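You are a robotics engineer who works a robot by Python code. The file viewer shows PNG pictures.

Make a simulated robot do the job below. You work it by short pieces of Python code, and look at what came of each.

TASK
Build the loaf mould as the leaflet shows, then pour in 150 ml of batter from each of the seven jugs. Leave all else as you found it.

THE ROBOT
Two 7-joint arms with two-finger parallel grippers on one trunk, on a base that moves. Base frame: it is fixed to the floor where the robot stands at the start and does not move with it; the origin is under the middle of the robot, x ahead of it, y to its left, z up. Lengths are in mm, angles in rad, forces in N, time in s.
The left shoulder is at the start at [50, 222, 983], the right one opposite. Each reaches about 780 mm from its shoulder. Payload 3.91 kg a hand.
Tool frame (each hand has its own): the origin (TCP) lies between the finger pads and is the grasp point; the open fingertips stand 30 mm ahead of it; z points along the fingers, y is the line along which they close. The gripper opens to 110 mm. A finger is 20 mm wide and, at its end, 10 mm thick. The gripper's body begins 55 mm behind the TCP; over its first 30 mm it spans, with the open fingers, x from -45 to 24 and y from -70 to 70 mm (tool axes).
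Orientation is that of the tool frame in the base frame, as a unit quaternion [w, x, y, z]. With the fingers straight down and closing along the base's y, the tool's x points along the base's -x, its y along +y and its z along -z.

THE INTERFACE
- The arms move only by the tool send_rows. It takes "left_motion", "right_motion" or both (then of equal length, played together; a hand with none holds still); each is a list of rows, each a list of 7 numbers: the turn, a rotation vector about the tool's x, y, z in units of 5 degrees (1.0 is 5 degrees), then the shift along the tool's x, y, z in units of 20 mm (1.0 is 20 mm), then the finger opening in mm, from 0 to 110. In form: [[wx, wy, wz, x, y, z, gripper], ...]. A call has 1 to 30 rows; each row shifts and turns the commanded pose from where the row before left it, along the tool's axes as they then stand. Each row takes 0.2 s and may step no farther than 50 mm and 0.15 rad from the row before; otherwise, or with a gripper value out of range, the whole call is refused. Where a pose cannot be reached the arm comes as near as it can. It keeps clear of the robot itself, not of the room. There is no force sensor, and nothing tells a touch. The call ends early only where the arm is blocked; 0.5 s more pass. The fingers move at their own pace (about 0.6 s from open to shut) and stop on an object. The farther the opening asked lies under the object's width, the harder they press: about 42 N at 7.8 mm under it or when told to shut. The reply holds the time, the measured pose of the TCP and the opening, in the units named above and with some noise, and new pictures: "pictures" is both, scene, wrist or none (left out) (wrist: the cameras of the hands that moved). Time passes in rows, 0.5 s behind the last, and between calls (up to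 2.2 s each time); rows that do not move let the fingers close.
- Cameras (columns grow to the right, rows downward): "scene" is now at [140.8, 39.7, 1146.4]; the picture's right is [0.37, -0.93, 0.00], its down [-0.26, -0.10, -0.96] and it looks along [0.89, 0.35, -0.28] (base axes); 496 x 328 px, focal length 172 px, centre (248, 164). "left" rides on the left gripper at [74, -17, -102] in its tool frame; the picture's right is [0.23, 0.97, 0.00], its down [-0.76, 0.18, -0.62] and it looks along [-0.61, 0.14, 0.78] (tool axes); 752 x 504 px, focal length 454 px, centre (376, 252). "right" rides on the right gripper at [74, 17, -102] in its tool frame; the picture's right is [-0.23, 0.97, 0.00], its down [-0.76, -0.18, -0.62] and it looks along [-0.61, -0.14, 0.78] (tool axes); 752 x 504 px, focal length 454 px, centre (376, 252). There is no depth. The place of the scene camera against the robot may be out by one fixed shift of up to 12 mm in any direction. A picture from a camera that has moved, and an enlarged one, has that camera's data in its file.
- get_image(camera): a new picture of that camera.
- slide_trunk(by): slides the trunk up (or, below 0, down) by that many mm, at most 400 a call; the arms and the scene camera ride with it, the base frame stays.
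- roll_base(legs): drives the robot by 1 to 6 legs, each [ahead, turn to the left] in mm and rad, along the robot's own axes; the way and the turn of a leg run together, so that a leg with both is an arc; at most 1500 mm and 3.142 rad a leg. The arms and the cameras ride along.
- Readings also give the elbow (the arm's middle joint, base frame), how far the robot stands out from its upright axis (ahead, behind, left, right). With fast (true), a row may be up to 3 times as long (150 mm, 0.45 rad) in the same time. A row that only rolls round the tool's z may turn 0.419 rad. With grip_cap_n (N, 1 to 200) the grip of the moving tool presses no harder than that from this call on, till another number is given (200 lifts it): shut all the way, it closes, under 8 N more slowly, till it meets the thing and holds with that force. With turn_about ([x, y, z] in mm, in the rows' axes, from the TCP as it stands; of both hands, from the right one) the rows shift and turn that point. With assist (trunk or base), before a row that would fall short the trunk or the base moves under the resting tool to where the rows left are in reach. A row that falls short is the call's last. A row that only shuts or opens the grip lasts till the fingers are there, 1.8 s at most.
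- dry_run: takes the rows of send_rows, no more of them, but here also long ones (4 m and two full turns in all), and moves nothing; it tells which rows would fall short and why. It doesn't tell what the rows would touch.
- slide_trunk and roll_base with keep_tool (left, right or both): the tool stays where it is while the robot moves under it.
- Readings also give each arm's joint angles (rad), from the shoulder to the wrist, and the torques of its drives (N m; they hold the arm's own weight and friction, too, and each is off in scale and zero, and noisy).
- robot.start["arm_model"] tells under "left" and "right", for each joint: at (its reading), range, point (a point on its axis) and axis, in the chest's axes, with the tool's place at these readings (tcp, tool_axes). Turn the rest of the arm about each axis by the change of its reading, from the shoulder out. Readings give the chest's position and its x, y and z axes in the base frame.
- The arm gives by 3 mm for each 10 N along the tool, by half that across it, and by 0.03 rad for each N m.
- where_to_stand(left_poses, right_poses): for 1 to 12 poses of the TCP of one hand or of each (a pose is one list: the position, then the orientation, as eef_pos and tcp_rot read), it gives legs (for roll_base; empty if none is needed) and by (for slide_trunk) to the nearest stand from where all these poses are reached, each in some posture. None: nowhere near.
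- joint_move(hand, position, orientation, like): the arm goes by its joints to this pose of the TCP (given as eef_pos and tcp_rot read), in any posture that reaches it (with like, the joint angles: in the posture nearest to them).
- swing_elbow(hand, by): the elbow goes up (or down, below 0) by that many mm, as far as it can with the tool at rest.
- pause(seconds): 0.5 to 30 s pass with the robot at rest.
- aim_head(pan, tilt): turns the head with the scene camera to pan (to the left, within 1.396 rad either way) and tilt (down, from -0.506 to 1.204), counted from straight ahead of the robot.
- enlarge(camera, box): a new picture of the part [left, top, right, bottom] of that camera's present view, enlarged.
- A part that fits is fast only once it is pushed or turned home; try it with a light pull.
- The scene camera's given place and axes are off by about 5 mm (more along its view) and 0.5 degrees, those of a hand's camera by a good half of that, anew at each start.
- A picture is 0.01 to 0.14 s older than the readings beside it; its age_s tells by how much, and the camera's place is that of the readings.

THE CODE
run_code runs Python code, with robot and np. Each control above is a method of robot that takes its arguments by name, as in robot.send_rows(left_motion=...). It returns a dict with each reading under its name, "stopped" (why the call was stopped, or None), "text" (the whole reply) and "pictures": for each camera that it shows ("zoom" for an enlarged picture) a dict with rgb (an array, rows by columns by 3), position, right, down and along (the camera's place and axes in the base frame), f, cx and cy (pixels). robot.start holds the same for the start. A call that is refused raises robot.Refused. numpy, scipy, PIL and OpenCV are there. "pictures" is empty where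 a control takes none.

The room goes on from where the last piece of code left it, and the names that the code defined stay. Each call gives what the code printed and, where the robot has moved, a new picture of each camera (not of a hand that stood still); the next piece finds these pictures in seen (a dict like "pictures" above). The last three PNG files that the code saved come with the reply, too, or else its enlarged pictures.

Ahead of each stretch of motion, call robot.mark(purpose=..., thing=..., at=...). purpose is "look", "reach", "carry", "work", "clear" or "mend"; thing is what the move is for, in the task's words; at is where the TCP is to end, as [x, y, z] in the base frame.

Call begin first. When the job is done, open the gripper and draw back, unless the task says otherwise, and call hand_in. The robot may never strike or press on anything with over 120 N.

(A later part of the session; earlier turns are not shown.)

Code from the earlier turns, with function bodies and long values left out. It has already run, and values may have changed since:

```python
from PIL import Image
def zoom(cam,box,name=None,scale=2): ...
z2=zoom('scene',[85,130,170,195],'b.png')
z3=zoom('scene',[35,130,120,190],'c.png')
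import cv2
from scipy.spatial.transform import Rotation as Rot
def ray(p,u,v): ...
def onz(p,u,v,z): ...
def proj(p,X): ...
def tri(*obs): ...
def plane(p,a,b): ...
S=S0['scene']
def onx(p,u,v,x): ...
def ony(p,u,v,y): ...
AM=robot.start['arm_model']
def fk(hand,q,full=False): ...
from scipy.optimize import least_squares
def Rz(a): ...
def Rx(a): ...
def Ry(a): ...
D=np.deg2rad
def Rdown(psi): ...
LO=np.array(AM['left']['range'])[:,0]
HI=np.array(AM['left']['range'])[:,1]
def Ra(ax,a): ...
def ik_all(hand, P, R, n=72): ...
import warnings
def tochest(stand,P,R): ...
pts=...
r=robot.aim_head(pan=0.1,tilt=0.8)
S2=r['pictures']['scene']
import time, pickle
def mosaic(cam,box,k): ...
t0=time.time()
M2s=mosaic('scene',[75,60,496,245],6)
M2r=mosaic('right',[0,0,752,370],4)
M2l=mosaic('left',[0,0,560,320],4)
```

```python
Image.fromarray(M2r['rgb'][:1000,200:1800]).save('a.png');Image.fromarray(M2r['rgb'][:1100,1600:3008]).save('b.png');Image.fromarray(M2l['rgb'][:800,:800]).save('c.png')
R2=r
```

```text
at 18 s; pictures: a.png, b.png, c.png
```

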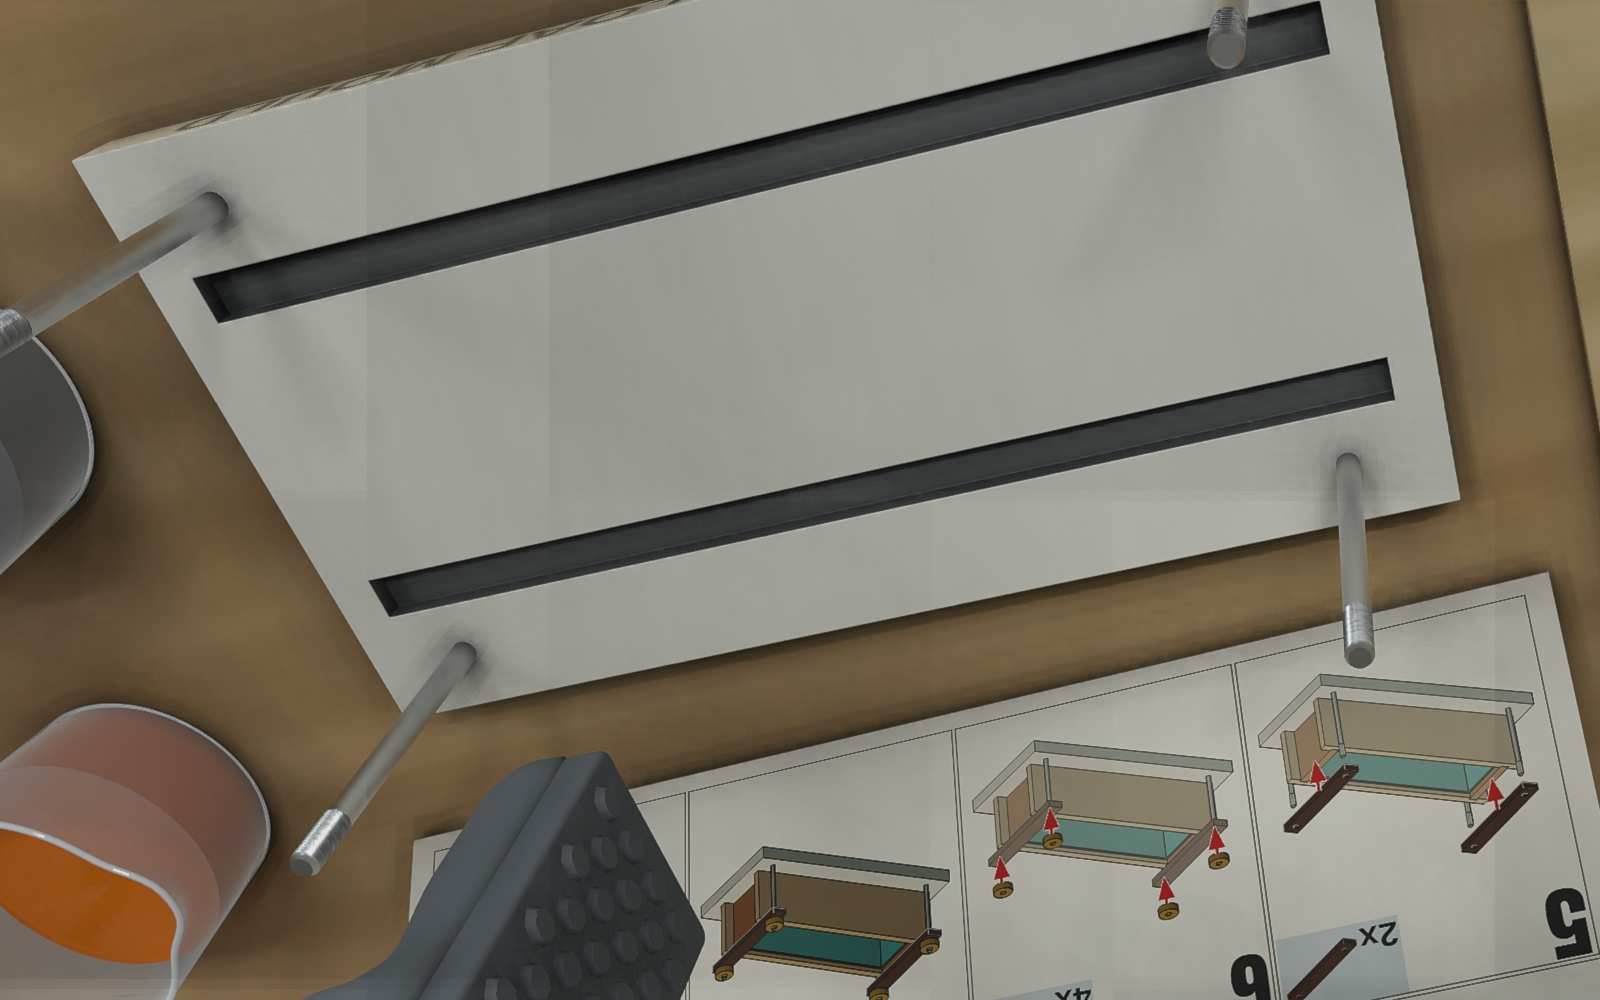

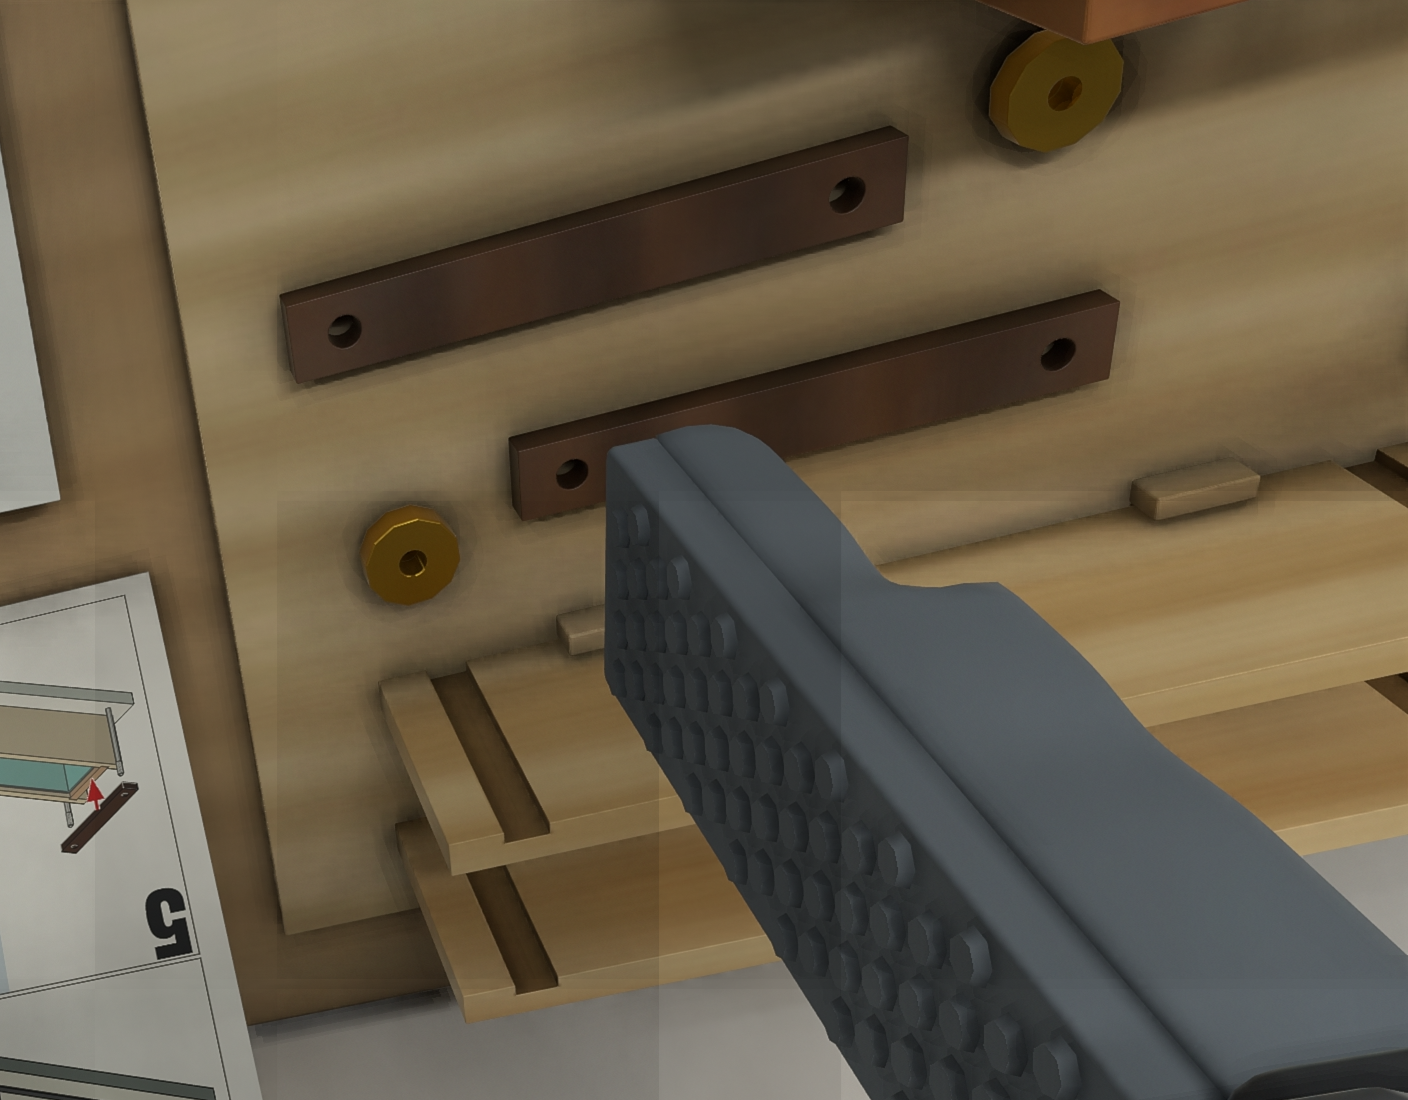

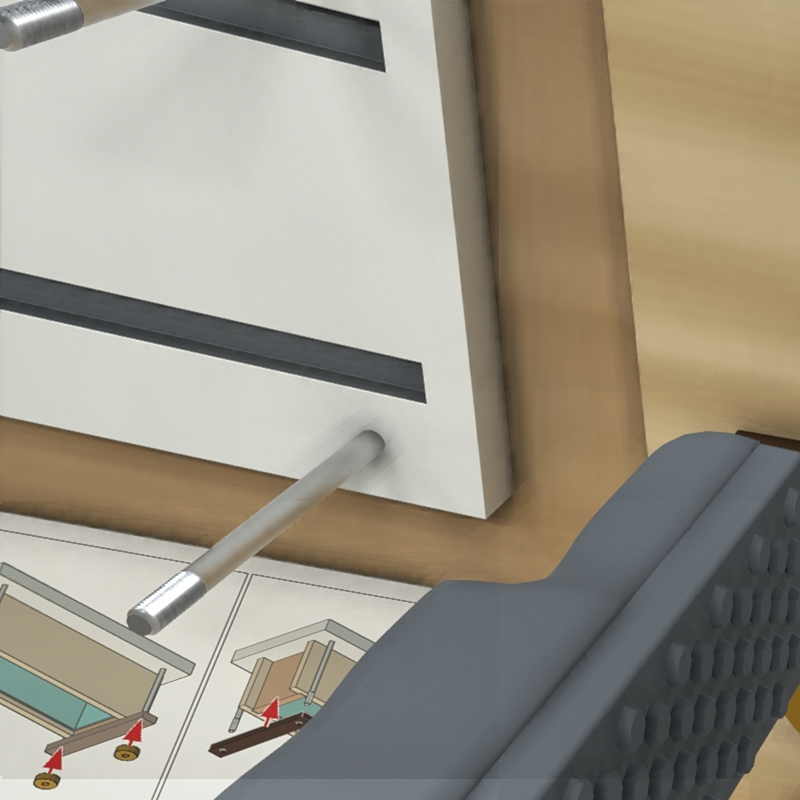

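```python
VIEWS={};OBS=[];CONS=[]
def addview(name,P,cam,head=0.0,grp=None):
    VIEWS[name]=dict(P=P,cam=cam,head=head,grp=grp or name)
def addobs(view,d,s=1.5,off=(0,0),sc=1):
    for k,(u,v) in d.items(): OBS.append((view,k,u/sc+off[0],v/sc+off[1],s))
addview('s2',M2s,'scene',-0.035);addview('r2',M2r,'right');addview('l2',M2l,'left')
addobs('s2',dict(g2_fl=(1107,644),g2_nl=(1106,660),g2_fr=(1717,693),g2_nr=(1724,711),g1_fl=(1094,784),g1_nl=(1093,804),g1_fr=(1784,847),
 b_fl=(1086,597),b_fr=(1722,647),b_nl=(1058,864),b_nr=(1859,943),st_fl=(1158,448),st_nl=(1147,663),st_fr=(1792,492),st_nr=(1939,732),
 nutA=(437,507),nutD=(923,534),nutB=(786,803),bar1_l=(684,618),bar1_r=(926,628),bar2_l=(615,541),bar2_r=(838,551),
 s1_nl=(412,351),s1_fl=(417,343),s1_nr=(947,371),s1_fr=(946,362),s2_nl=(456,302),s2_fl=(460,295),s2_nr=(958,319),s2_fr=(958,311),
 e2_nl=(177,573),e2_fl=(187,559),e2_nr=(354,582),e2_fr=(363,567),e1_nl=(393,584),e1_fl=(400,569),e1_nr=(573,592),e1_fr=(579,576),
 t_nl=(121,864),t_fr=(1030,420)),1.0)
addobs('s2',dict(li_nl=(45,740),li_fl=(160,610),li_fr=(702,635),li_nr=(649,773)),2.5)
addobs('r2',dict(g1_nr=(393,278),g1_fr=(418,323),g1_nl=(1520,2),g1_fl=(1529,54),g2_nr=(569,581),g2_fr=(590,616),g2_nl=(1587,358),g2_fl=(1594,399),b_nr=(273,161),b_fl=(1660,499),
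 st_nl=(1426,50),st_fl=(1559,655),st_fr=(504,866),bar1_r=(1944,331),bar1_l=(2447,194),bar2_r=(2172,473),bar2_l=(2658,353),nutD=(2013,563),nutC=(2665,93),
 s1_nr=(2049,845),s1_fr=(2052,876),s2_nr=(2065,995),s2_fr=(2068,1022),t_fr=(1886,934)),1.2)
addobs('l2',dict(nutB=(944,104),nutD=(824,707),nutA=(1701,867),nutC=(1389,563),bar1_l=(1221,562),bar2_r=(977,690),bar2_l=(1380,757),s1_nr=(714,962),s1_fr=(714,989),s1_nl=(1690,1106),s1_fl=(1687,1130),
 s2_nr=(727,1094),s2_fr=(727,1114),s2_nl=(1648,1225),s2_fl=(1645,1246),e1_nr=(1270,496),e1_fr=(1267,530),e1_nl=(1586,552),e1_fl=(1582,588),e2_nr=(1655,566),e2_fr=(1650,601),e2_nl=(1955,620),e2_fl=(1947,655),
 t_nl=(2068,153),g1_nl=(380,20),g1_fl=(385,72),g2_nl=(422,363),g2_fl=(427,403),b_fl=(485,519),st_fl=(139,622)),1.2)
addobs('l2',dict(li_nr=(1035,50),li_fr=(1024,372),li_nl=(2078,266),li_fl=(1972,552)),4)
SAMEZ=[['g1_nl','g1_fl','g1_nr','g1_fr','g2_nl','g2_fl','g2_nr','g2_fr','b_fl','b_fr','b_nl','b_nr'],['st_fl','st_nl','st_fr','st_nr'],['nutA','nutB','nutC','nutD'],['bar1_l','bar1_r','bar2_l','bar2_r'],
 [a+b for a in ('s1','s2') for b in ('_nl','_fl','_nr','_fr')],[a+b for a in ('e1','e2') for b in ('_nl','_fl','_nr','_fr')],['li_nl','li_fl','li_nr','li_fr'],['t_nl','t_fr']]
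CAL={c:np.zeros(6) for c in ('scene','left','right')};SH=np.zeros(3);VN={};LM={}
def corr(P,cam,head=0.0,cal=None,sh=None,vn=None):
    cal=CAL[cam] if cal is None else cal; sh=SH if sh is None else sh
    R=np.array([P['right'],P['down'],P['along']],float).T;U,_,Vt=np.linalg.svd(R);R=U@Vt
    c=cal if vn is None else cal+vn
    pos=np.array(P['position'],float)+R@c[:3]+(Ra(2,head)@sh if cam=='scene' else 0)
    R=R@Rot.from_rotvec(c[3:]/1000).as_matrix()
    Q=dict(P);Q['position']=pos;Q['right'],Q['down'],Q['along']=R.T;return Q
def V(name):
    v=VIEWS[name];return corr(v['P'],v['cam'],v['head'],vn=VN.get(v['grp']))
EXTRA=[]
def BA(verbose=True):
    global SH
    names=sorted({o[1] for o in OBS});grps=sorted({v['grp'] for v in VIEWS.values()})
    for n in names:
        if n not in LM:
            ob=[(V(o[0]),o[2],o[3]) for o in OBS if o[1]==n]
            LM[n]=tri(*ob)[0] if len(ob)>1 else onz(*ob[0],920)
    cams=['scene','left','right'];idx={n:i for i,n in enumerate(names)}
    x0=np.concatenate([CAL[c] for c in cams]+[SH]+[VN.get(g,np.zeros(6)) for g in grps]+[LM[n] for n in names])
    byv={}
    for o in OBS: byv.setdefault(o[0],[]).append(o)
    byv={k:(np.array([idx[o[1]] for o in os]),np.array([[o[2],o[3]] for o in os]),np.array([o[4] for o in os]),os) for k,os in byv.items()}
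    def un(x):
        return {c:x[6*i:6*i+6] for i,c in enumerate(cams)},x[18:21],{g:x[21+6*i:27+6*i] for i,g in enumerate(grps)},x[21+6*len(grps):].reshape(-1,3)
    def res(x):
        cal,sh,vn,X=un(x);out=[]
        for k,(ii,uv,s,_) in byv.items():
            v=VIEWS[k];Q=corr(v['P'],v['cam'],v['head'],cal[v['cam']],sh,vn[v['grp']])
            out.append(((proj(Q,X[ii])-uv)/s[:,None]).ravel())
        out+= [cal['scene']/[3,3,6,6,6,6],cal['left']/[2,2,3,4,4,4],cal['right']/[2,2,3,4,4,4],sh/6]
        for g in grps: out.append(vn[g]/VSIG.get(g,[0.4,0.4,0.4,1.5,1.5,1.5]))
        for gz in SAMEZ:
            z=np.array([X[idx[n],2] for n in gz if n in idx]);out.append((z-z.mean())/0.15)
        L={n:X[i] for n,i in idx.items()}
        for f in EXTRA: out.append(np.atleast_1d(f(L,cal)))
        return np.concatenate(out)
    s=least_squares(res,x0,loss='soft_l1',f_scale=2,x_scale='jac')
    cal,SH,vn,X=un(s.x);CAL.update(cal);VN.update(vn);LM.update({n:X[i] for n,i in idx.items()})
    global COV
    C=np.linalg.pinv(s.jac.T@s.jac);sd=np.sqrt(np.diag(C));COV=un(sd)
    if verbose:
        print('cost',round(s.cost,1),'n',len(OBS))
        for c in cams: print(c,CAL[c],'+-',COV[0][c])
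        print('shift',SH)
        for k,(ii,uv,sg,os) in byv.items():
            e=proj(V(k),X[ii])-uv;print(k,'rms %.2f'%np.sqrt((e**2).mean()),VN[VIEWS[k]['grp']],[(o[1],np.round(ee,1).tolist()) for o,ee in zip(os,e) if np.abs(ee).max()>2.5*o[4]])
VSIG={}
BA()
for n in sorted(LM): print(n,LM[n])
```

```text
cost 36.9 n 102
scene [-0.3 -0.7 -0.  -9.1  3.3 -0.6] +- [2.7 2.8 4.5 2.6 2.6 2.5]
left [ 0.1  0.3 -3.2 -2.1  1.8  2. ] +- [2.  1.6 2.5 2.8 2.9 2.6]
right [-0.1 -0.6  3.4  1.8  1.6  0.2] +- [1.8 1.7 2.6 3.  2.5 2.6]
shift [1.8 1.3 2. ]
s2 rms 0.68 [-0.  -0.  -0.  -0.5  0.2 -0. ] []
r2 rms 0.49 [-0.  -0.   0.1  0.3  0.2  0. ] []
l2 rms 0.86 [ 0.   0.  -0.  -0.3  0.2  0.3] [('s2_fr', [0.4, 4.4])]
b_fl [775.1 921.1 887.3]
b_fr [758.8 563.9 887.3]
b_nl [597.  929.3 887.3]
b_nr [580.  573.3 887.3]
bar1_l [ 746.9 1153.6  883.1]
bar1_r [ 748.  1012.5  883.1]
bar2_l [ 810.  1216.4  883.1]
bar2_r [ 810.1 1075.7  883.1]
e1_fl [ 696.1 1261.   963.2]
e1_fr [ 696.2 1171.   963.2]
e1_nl [ 685.3 1259.6  963.2]
e1_nr [ 686.  1170.5  963.2]
e2_fl [ 696.2 1370.4  963.2]
e2_fr [ 696.4 1280.7  963.2]
e2_nl [ 685.4 1368.7  963.2]
e2_nr [ 685.7 1279.5  963.2]
g1_fl [644.3 913.3 887.3]
g1_fr [628.3 584.8 887.3]
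g1_nl [631.5 914.  887.3]
g1_nr [615.5 585.6 887.3]
g2_fl [739.3 908.8 887.3]
g2_fr [723.4 580.4 887.3]
g2_nl [726.8 909.4 887.3]
g2_nr [710.9 581.  887.3]
li_fl [ 666.5 1368.3  957.4]
li_fr [ 666.8 1102.3  957.4]
li_nl [ 587.3 1367.   957.4]
li_nr [ 587.9 1102.2  957.4]
nutA [ 831.3 1339.3  886.6]
nutB [ 623.  1064.5  886.6]
nutC [ 734.3 1207.9  886.6]
nutD [ 825.2 1024.8  886.6]
s1_fl [ 884.5 1340.6  972.7]
s1_fr [ 885.  1012.   972.7]
s1_nl [ 873.8 1338.8  972.7]
s1_nr [ 873.8 1012.   972.7]
s2_fl [ 943.6 1340.3  972.7]
s2_fr [ 943.1 1012.2  972.7]
s2_nl [ 933.2 1338.6  972.7]
s2_nr [ 932.3 1012.3  972.7]
st_fl [ 754.6  890.4 1011.8]
st_fr [ 740.8  597.6 1011.8]
st_nl [ 614.6  897.3 1011.8]
st_nr [ 599.6  604.9 1011.8]
t_fr [972.8 967.7 870.7]
t_nl [ 577.4 1383.2  870.7]
at 18 s; pictures: none, as the robot has not moved
```

```python
Vs=V('s2');ZT=866
print('front',onz(Vs,45,955,ZT),onz(Vs,1000,1025,ZT),onz(Vs,2000,1090,ZT),'back',onz(Vs,1000,392,ZT),onz(Vs,1820,425,ZT))
print('leaflet',onz(Vs,1052,575,ZT+3),onz(Vs,1738,607,ZT+3), ony(Vs,1076,41,945),ony(Vs,1866,61,525))
Sc=corr(S,'scene')
print(onz(corr(z3,'scene'),30/2,432/2,ZT),onz(corr(z2,'scene'),262/2,425/2,887.3),onz(corr(z2,'scene'),826/2,556/2,887.3))
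zs=onx(Sc,600/3,190/3,1000)[2];print(zs,onx(Sc,960/3,147/3,1000))
print('shelf front',onz(Sc,480/3,162/3,zs),onz(Sc,960/3,95/3,zs),onz(Sc,160/3,210/3,zs),'bracket',onx(Sc,577/3,258/3,1000))
Image.fromarray(M2s['rgb'][300:,1750:]).resize((1552,1620),Image.LANCZOS).save('a.png')
```

```text
front [ 532.4 1391.1  866. ] [528.1 951.  866. ] [527.5 528.2 866. ] back [1014.1  993.9  866. ] [1012.   386.4  866. ]
leaflet [811.6 943.3 869. ] [810.9 525.8 869. ] [1082.6  945.  1090.4] [ 960.9  525.  1127.1]
[ 531.2 1377.1  866. ] [599.6 926.9 887.3] [581.9 567.9 887.3]
1397.6959793234203 [1000.    62.  1398.3]
shelf front [ 811.1  720.5 1397.7] [ 830.    63.4 1397.7] [ 802.7 1575.2 1397.7] bracket [1000.   708.1 1291.2]
at 18 s; pictures: a.png
```

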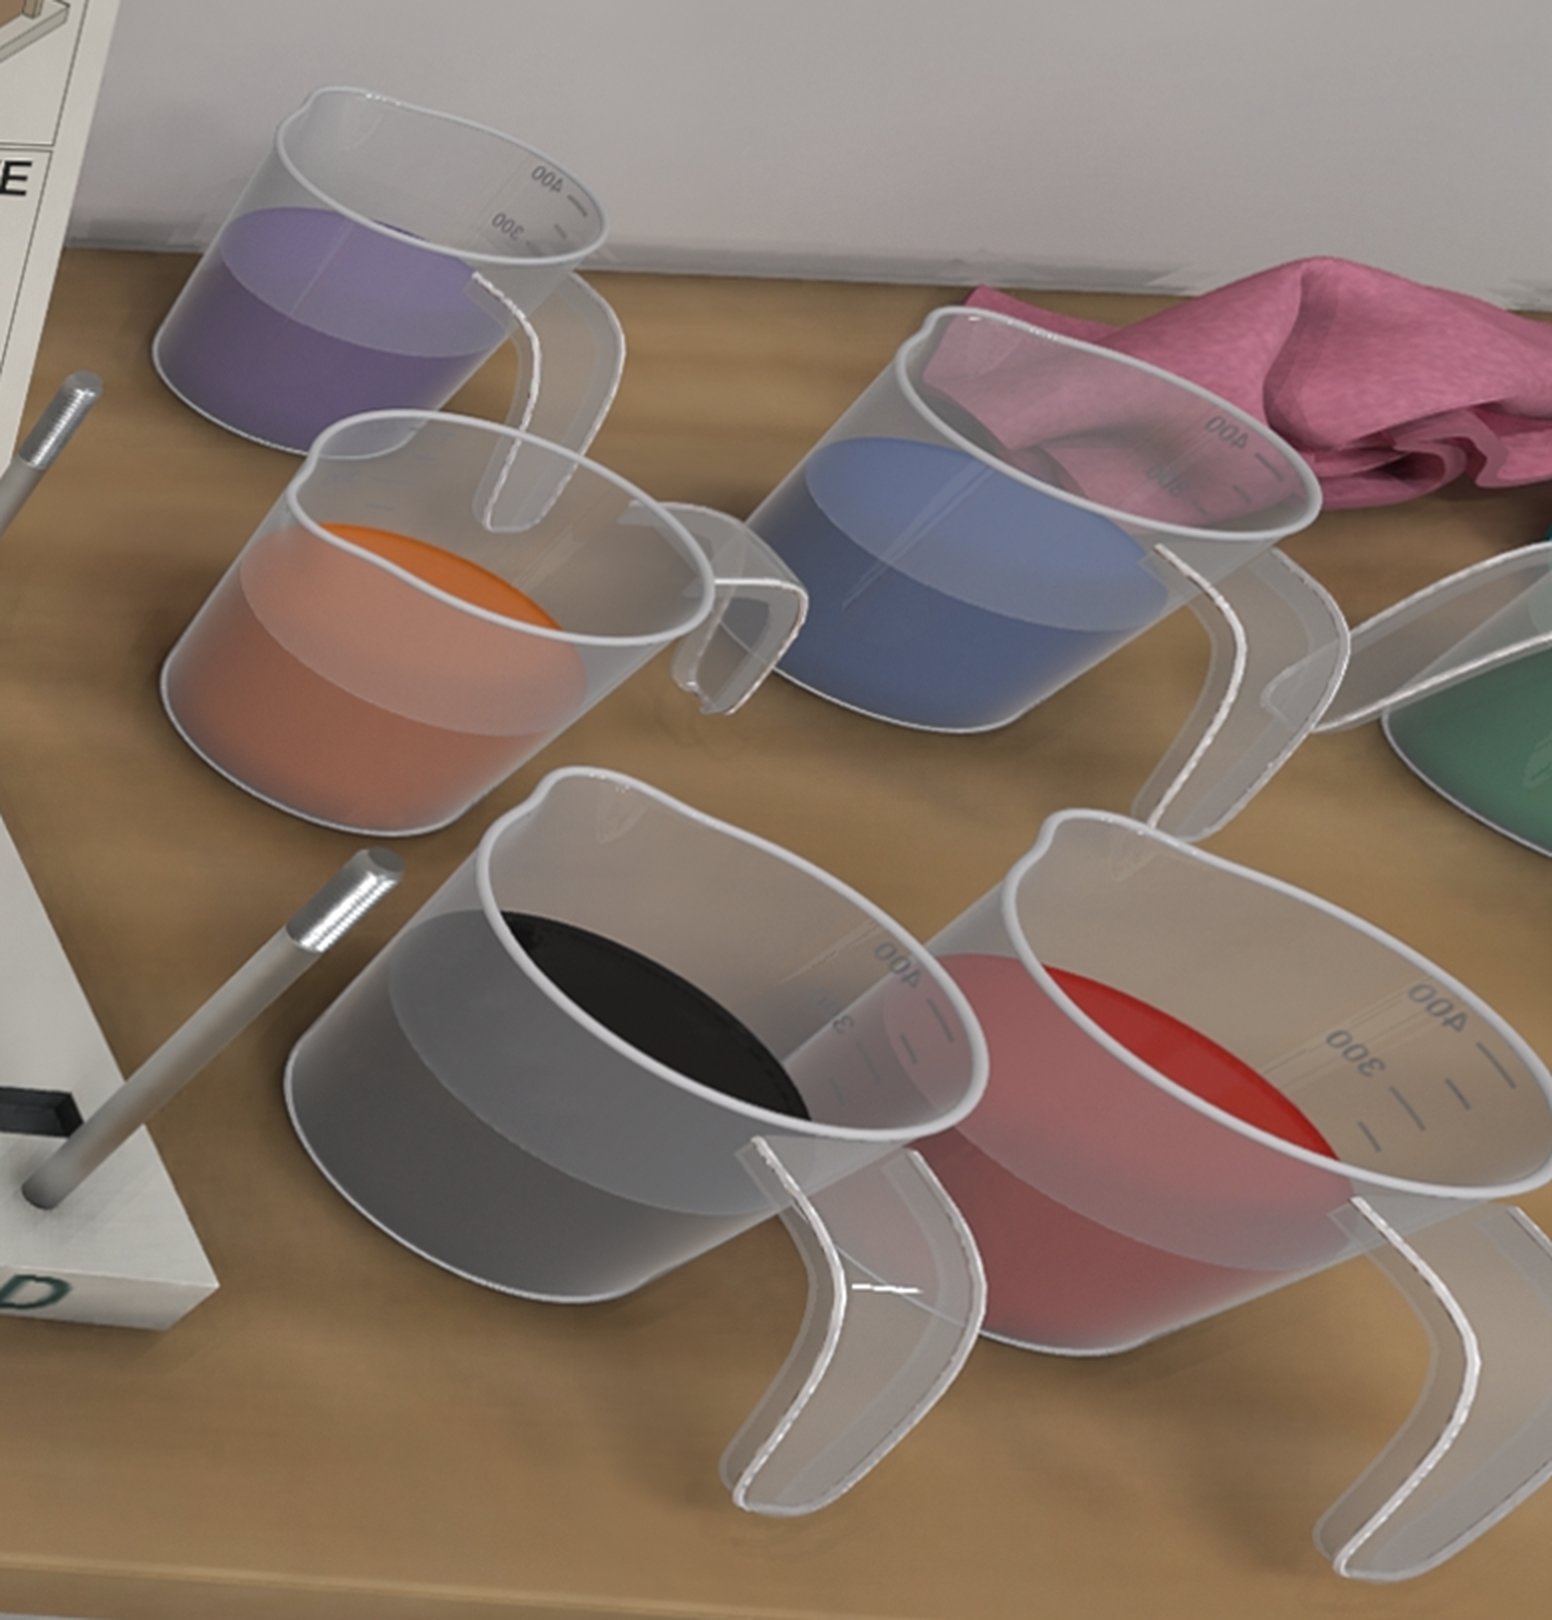

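```python
robot.mark(purpose='reach',thing='loaf mould side',at=[655,872,1334])
r=robot.roll_base(legs=[[0,-0.80]])
print(r['stopped'])
r=robot.aim_head(pan=0.75,tilt=0.8)
print(r['text']);R3=r
```

```text
None
time: 22.4
left_eef_pos: [656.8, 869.3, 1333.8]
left_tcp_rot: [0.0, 0.411, 0.912, 0.0]
left_gripper_width: 110.1
left_joint angles: [-0.096, 2.381, 0.63, 1.609, 2.447, -1.874, 0.494]
left_joint torques: [6.02, 5.1, 3.14, -3.82, 0.01, -0.11, 0.05]
left_elbow: [580.8, 1131.6, 1424.4]
right_eef_pos: [483.9, 620.7, 1324.7]
right_tcp_rot: [0.001, 0.411, 0.911, 0.0]
right_gripper_width: 110.2
right_joint angles: [2.203, 0.063, -1.41, 1.068, -1.065, 2.012, -1.967]
right_joint torques: [10.65, 2.51, 3.27, -1.41, 0.03, -0.08, -0.12]
right_elbow: [234.6, 554.4, 1382.4]
trunk travel left (down, up): [-445.0, 37.0]
robot x, y, heading: [210.4, 917.2, -0.847]
stands out: [449.0, 293.0, 493.0, 293.0]
chest position: [209.3, 918.2, 1202.9]
chest axes: [[0.661, -0.7504, 0.0], [0.7504, 0.661, 0.0], [0.0, 0.0, 1.0]]
head pan, tilt: [0.75, 0.799]
at 22 s; pictures: scene, right, left
```

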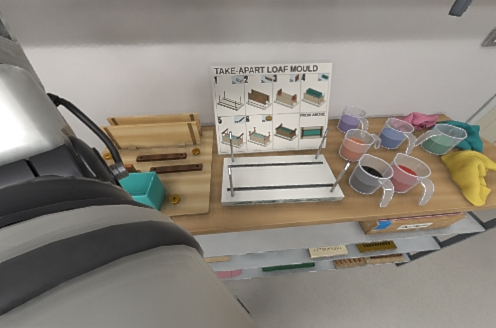

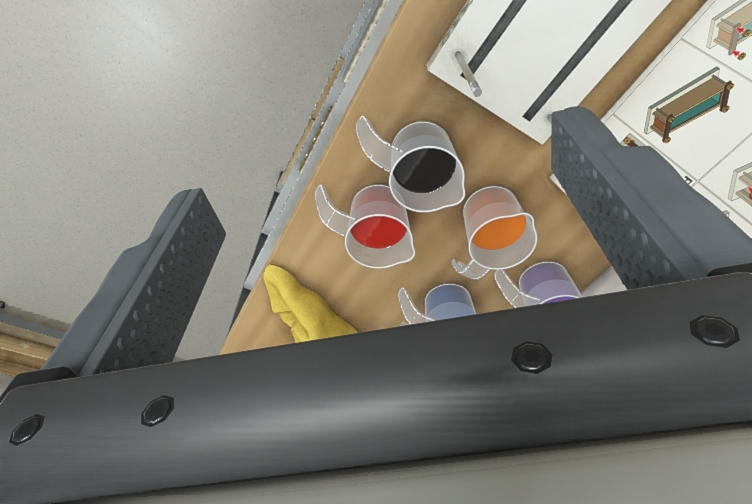

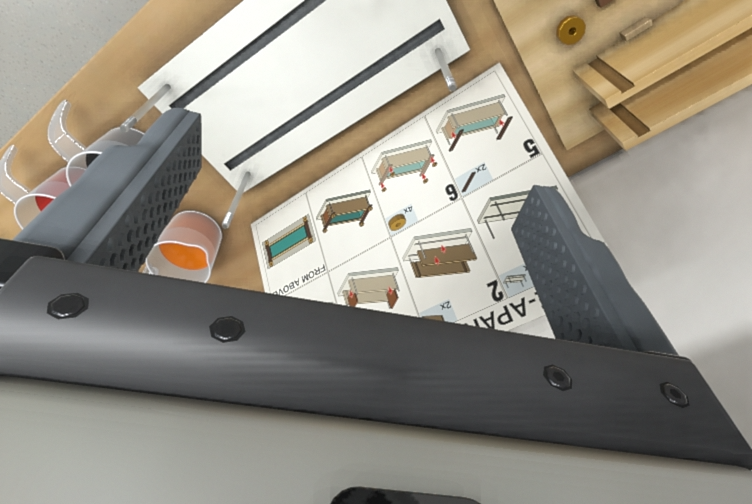

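```python
HEAD=-0.8487
M3s=mosaic('scene',[100,105,496,235],6)
M3r=mosaic('right',[300,0,700,330],4)
M3l=mosaic('left',[110,0,752,290],4)
addview('s3',M3s,'scene',HEAD);addview('r3',M3r,'right');addview('l3',M3l,'left')
def sheet(view,names,fn,half=24,z=4,cols=8):
    Q=V(view);img=Q['rgb'];tiles=[]
    for n in names:
        u,v=proj(Q,LM[n]);u0=int(round(u))-half;v0=int(round(v))-half
        if not(0<=u<img.shape[1] and 0<=v<img.shape[0]): continue
        pad=cv2.copyMakeBorder(img,half+1,half+1,half+1,half+1,cv2.BORDER_CONSTANT)
        t=cv2.resize(pad[v0+half+1:v0+3*half+1,u0+half+1:u0+3*half+1],None,fx=z,fy=z,interpolation=cv2.INTER_CUBIC)
        c=(int((u-u0)*z),int((v-v0)*z));cv2.drawMarker(t,c,(255,0,0),cv2.MARKER_CROSS,9,1)
        cv2.putText(t,'%s %d,%d'%(n,round(u),round(v)),(2,12),cv2.FONT_HERSHEY_SIMPLEX,0.45,(0,0,255),1);t[-1]=0;t[:,-1]=0;tiles.append(t)
    while len(tiles)%cols: tiles.append(np.zeros_like(tiles[0]))
    Image.fromarray(np.vstack([np.hstack(tiles[i:i+cols]) for i in range(0,len(tiles),cols)])).save(fn)
sheet('s3',[n for n in sorted(LM) if n[0] not in 'el'],'a.png');sheet('r3',sorted(LM),'b.png');sheet('l3',sorted(LM),'c.png')
```

```text
at 22 s; pictures: a.png, b.png, c.png
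```

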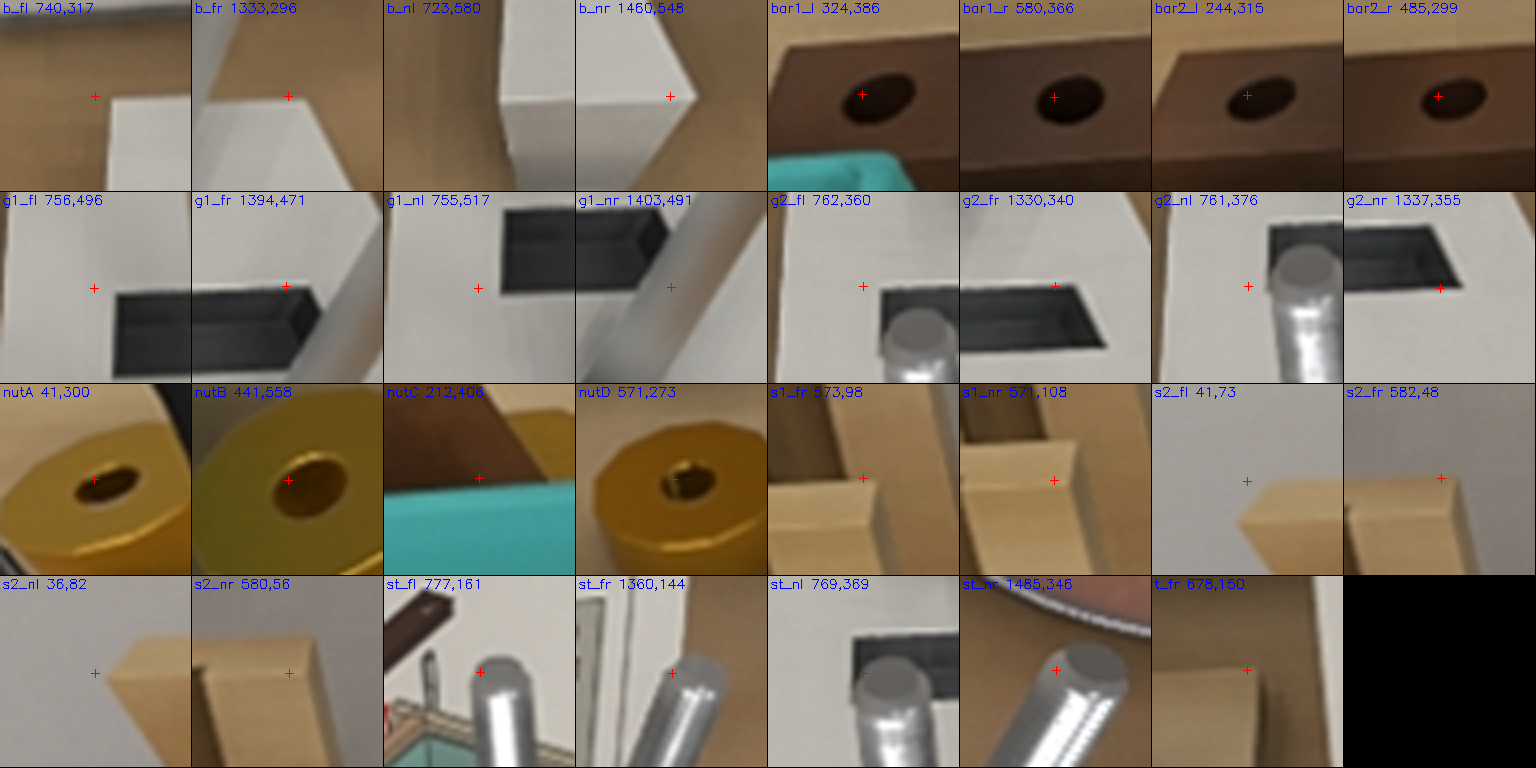

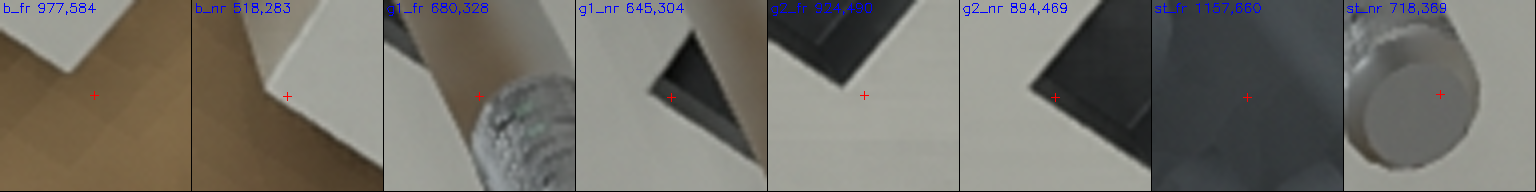

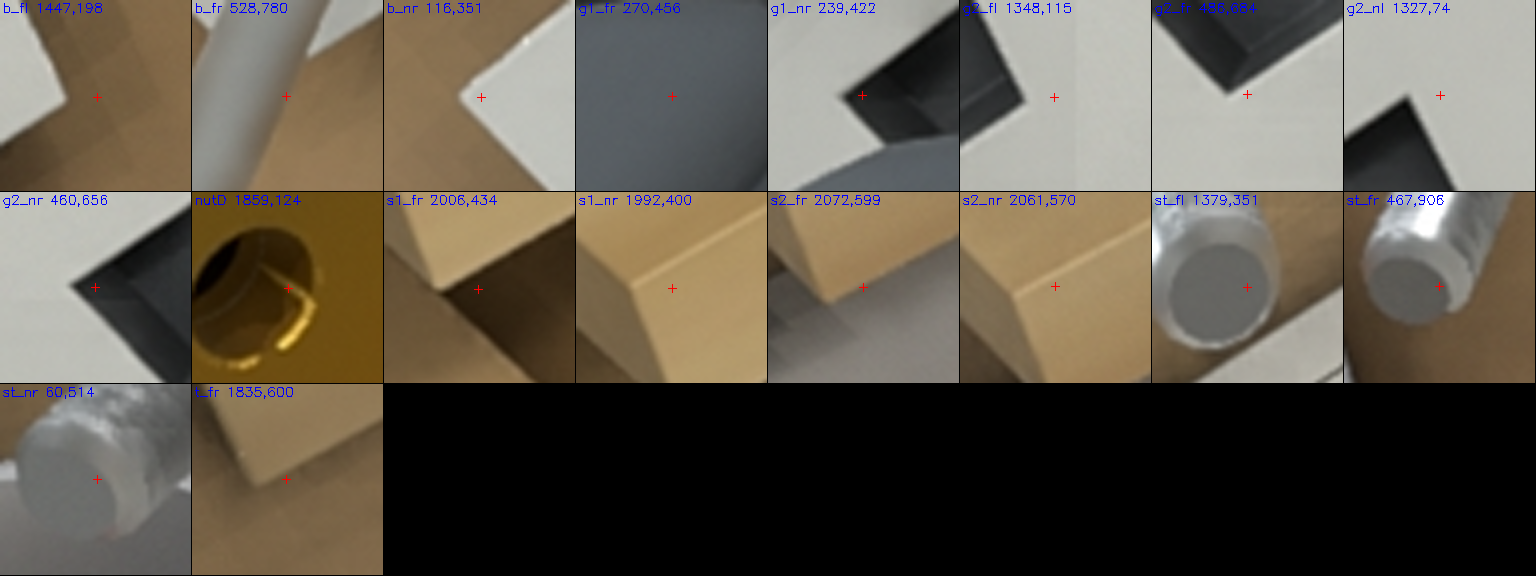

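```python
SHEETS={}
def sheet(view,names,fn,half=24,z=4,cols=8,pts=None):
    Q=V(view);img=Q['rgb'];tiles=[];info=[]
    pad=cv2.copyMakeBorder(img,half+1,half+1,half+1,half+1,cv2.BORDER_CONSTANT)
    for n in names:
        X=(pts or LM)[n]
        if (X-Q['position'])@Q['along']<=0: continue
        u,v=proj(Q,X);u0=int(round(u))-half;v0=int(round(v))-half
        if not(0<=u<img.shape[1] and 0<=v<img.shape[0]): continue
        t=cv2.resize(pad[v0+half+1:v0+3*half+1,u0+half+1:u0+3*half+1],None,fx=z,fy=z,interpolation=cv2.INTER_CUBIC)
        c=(int((u-u0)*z),int((v-v0)*z));cv2.drawMarker(t,c,(255,0,0),cv2.MARKER_CROSS,9,1)
        cv2.putText(t,n,(2,12),cv2.FONT_HERSHEY_SIMPLEX,0.5,(0,0,255),1);t[-1]=0;t[:,-1]=0;tiles.append(t);info.append((n,u0,v0))
    while len(tiles)%cols: tiles.append(np.zeros_like(tiles[0]))
    SHEETS[view]=(info,2*half*z,z,cols)
    if fn: Image.fromarray(np.vstack([np.hstack(tiles[i:i+cols]) for i in range(0,len(tiles),cols)])).save(fn)
def sheetpts(view,pts):
    info,T,z,cols=SHEETS[view];out={}
    for x,y in pts:
        n,u0,v0=info[int(y//T)*cols+int(x//T)];out[n]=(u0+(x%T)/z,v0+(y%T)/z)
    return out
def fromsheet(view,pts,s=0.7):
    d=sheetpts(view,pts)
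    OBS[:]=[o for o in OBS if not(o[0]==view and o[1] in d)]
    addobs(view,d,s)
sheet('s3',[n for n in sorted(LM) if n[0] not in 'el'],None);sheet('r3',sorted(LM),None);sheet('l3',sorted(LM),None)
fromsheet('s3',[(111,99),(305,99),(499,101),(698,97),(879,98),(1070,100),(1261,98),(1454,99),(115,295),(307,288),(500,295),(881,289),(1074,286),(1463,288),(107,485),(309,485),(689,483),(878,481),(1075,484),(1272,482),(1458,477),(107,679),(309,673),(501,671),(699,669),(891,680),(1094,665),(1259,670)])
fromsheet('r3',[(68,73),(266,90),(649,92),(842,88),(1029,88),(1416,113)])
fromsheet('l3',[(67,100),(458,96),(840,96),(1026,101),(1227,95),(1408,95),(70,285),(253,295),(440,293),(631,285),(830,303),(1014,293),(1220,292),(1411,289),(67,489),(257,488)])
BA()
sheet('s2',sorted(LM),'a.png');sheet('r2',sorted(LM),'b.png');sheet('l2',sorted(LM),'c.png')
```

```text
cost 58.8 n 152
scene [  0.   -1.6   2.6 -10.1   2.4   0.3] +- [1.4 2.5 2.9 1.7 2.1 2.1]
left [ 0.7  0.9 -3.3 -0.   3.3  2.6] +- [1.4 1.5 2.3 2.  2.1 2.2]
right [-1.  -1.5  3.3  1.1  3.3  1.2] +- [1.1 1.5 2.3 2.2 2.  2.2]
shift [-1.6  1.2  2.4]
s2 rms 0.74 [ 0.  -0.1 -0.1 -0.3  0.4 -0.4] []
r2 rms 0.58 [ 0.  -0.1  0.1  1.  -0.2 -0.1] []
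l2 rms 1.10 [ 0.   0.  -0.1 -0.4 -0.2  0.8] [('s2_fr', [0.6, 6.6])]
s3 rms 0.34 [-0.   0.1  0.2 -0.2 -0.3  0.4] []
r3 rms 0.19 [-0.  -0.  -0.  -0.8  0.6  0.3] []
l3 rms 0.27 [ 0.   0.   0.   0.4  0.7 -0.5] []
at 22 s; pictures: a.png, b.png, c.png
```

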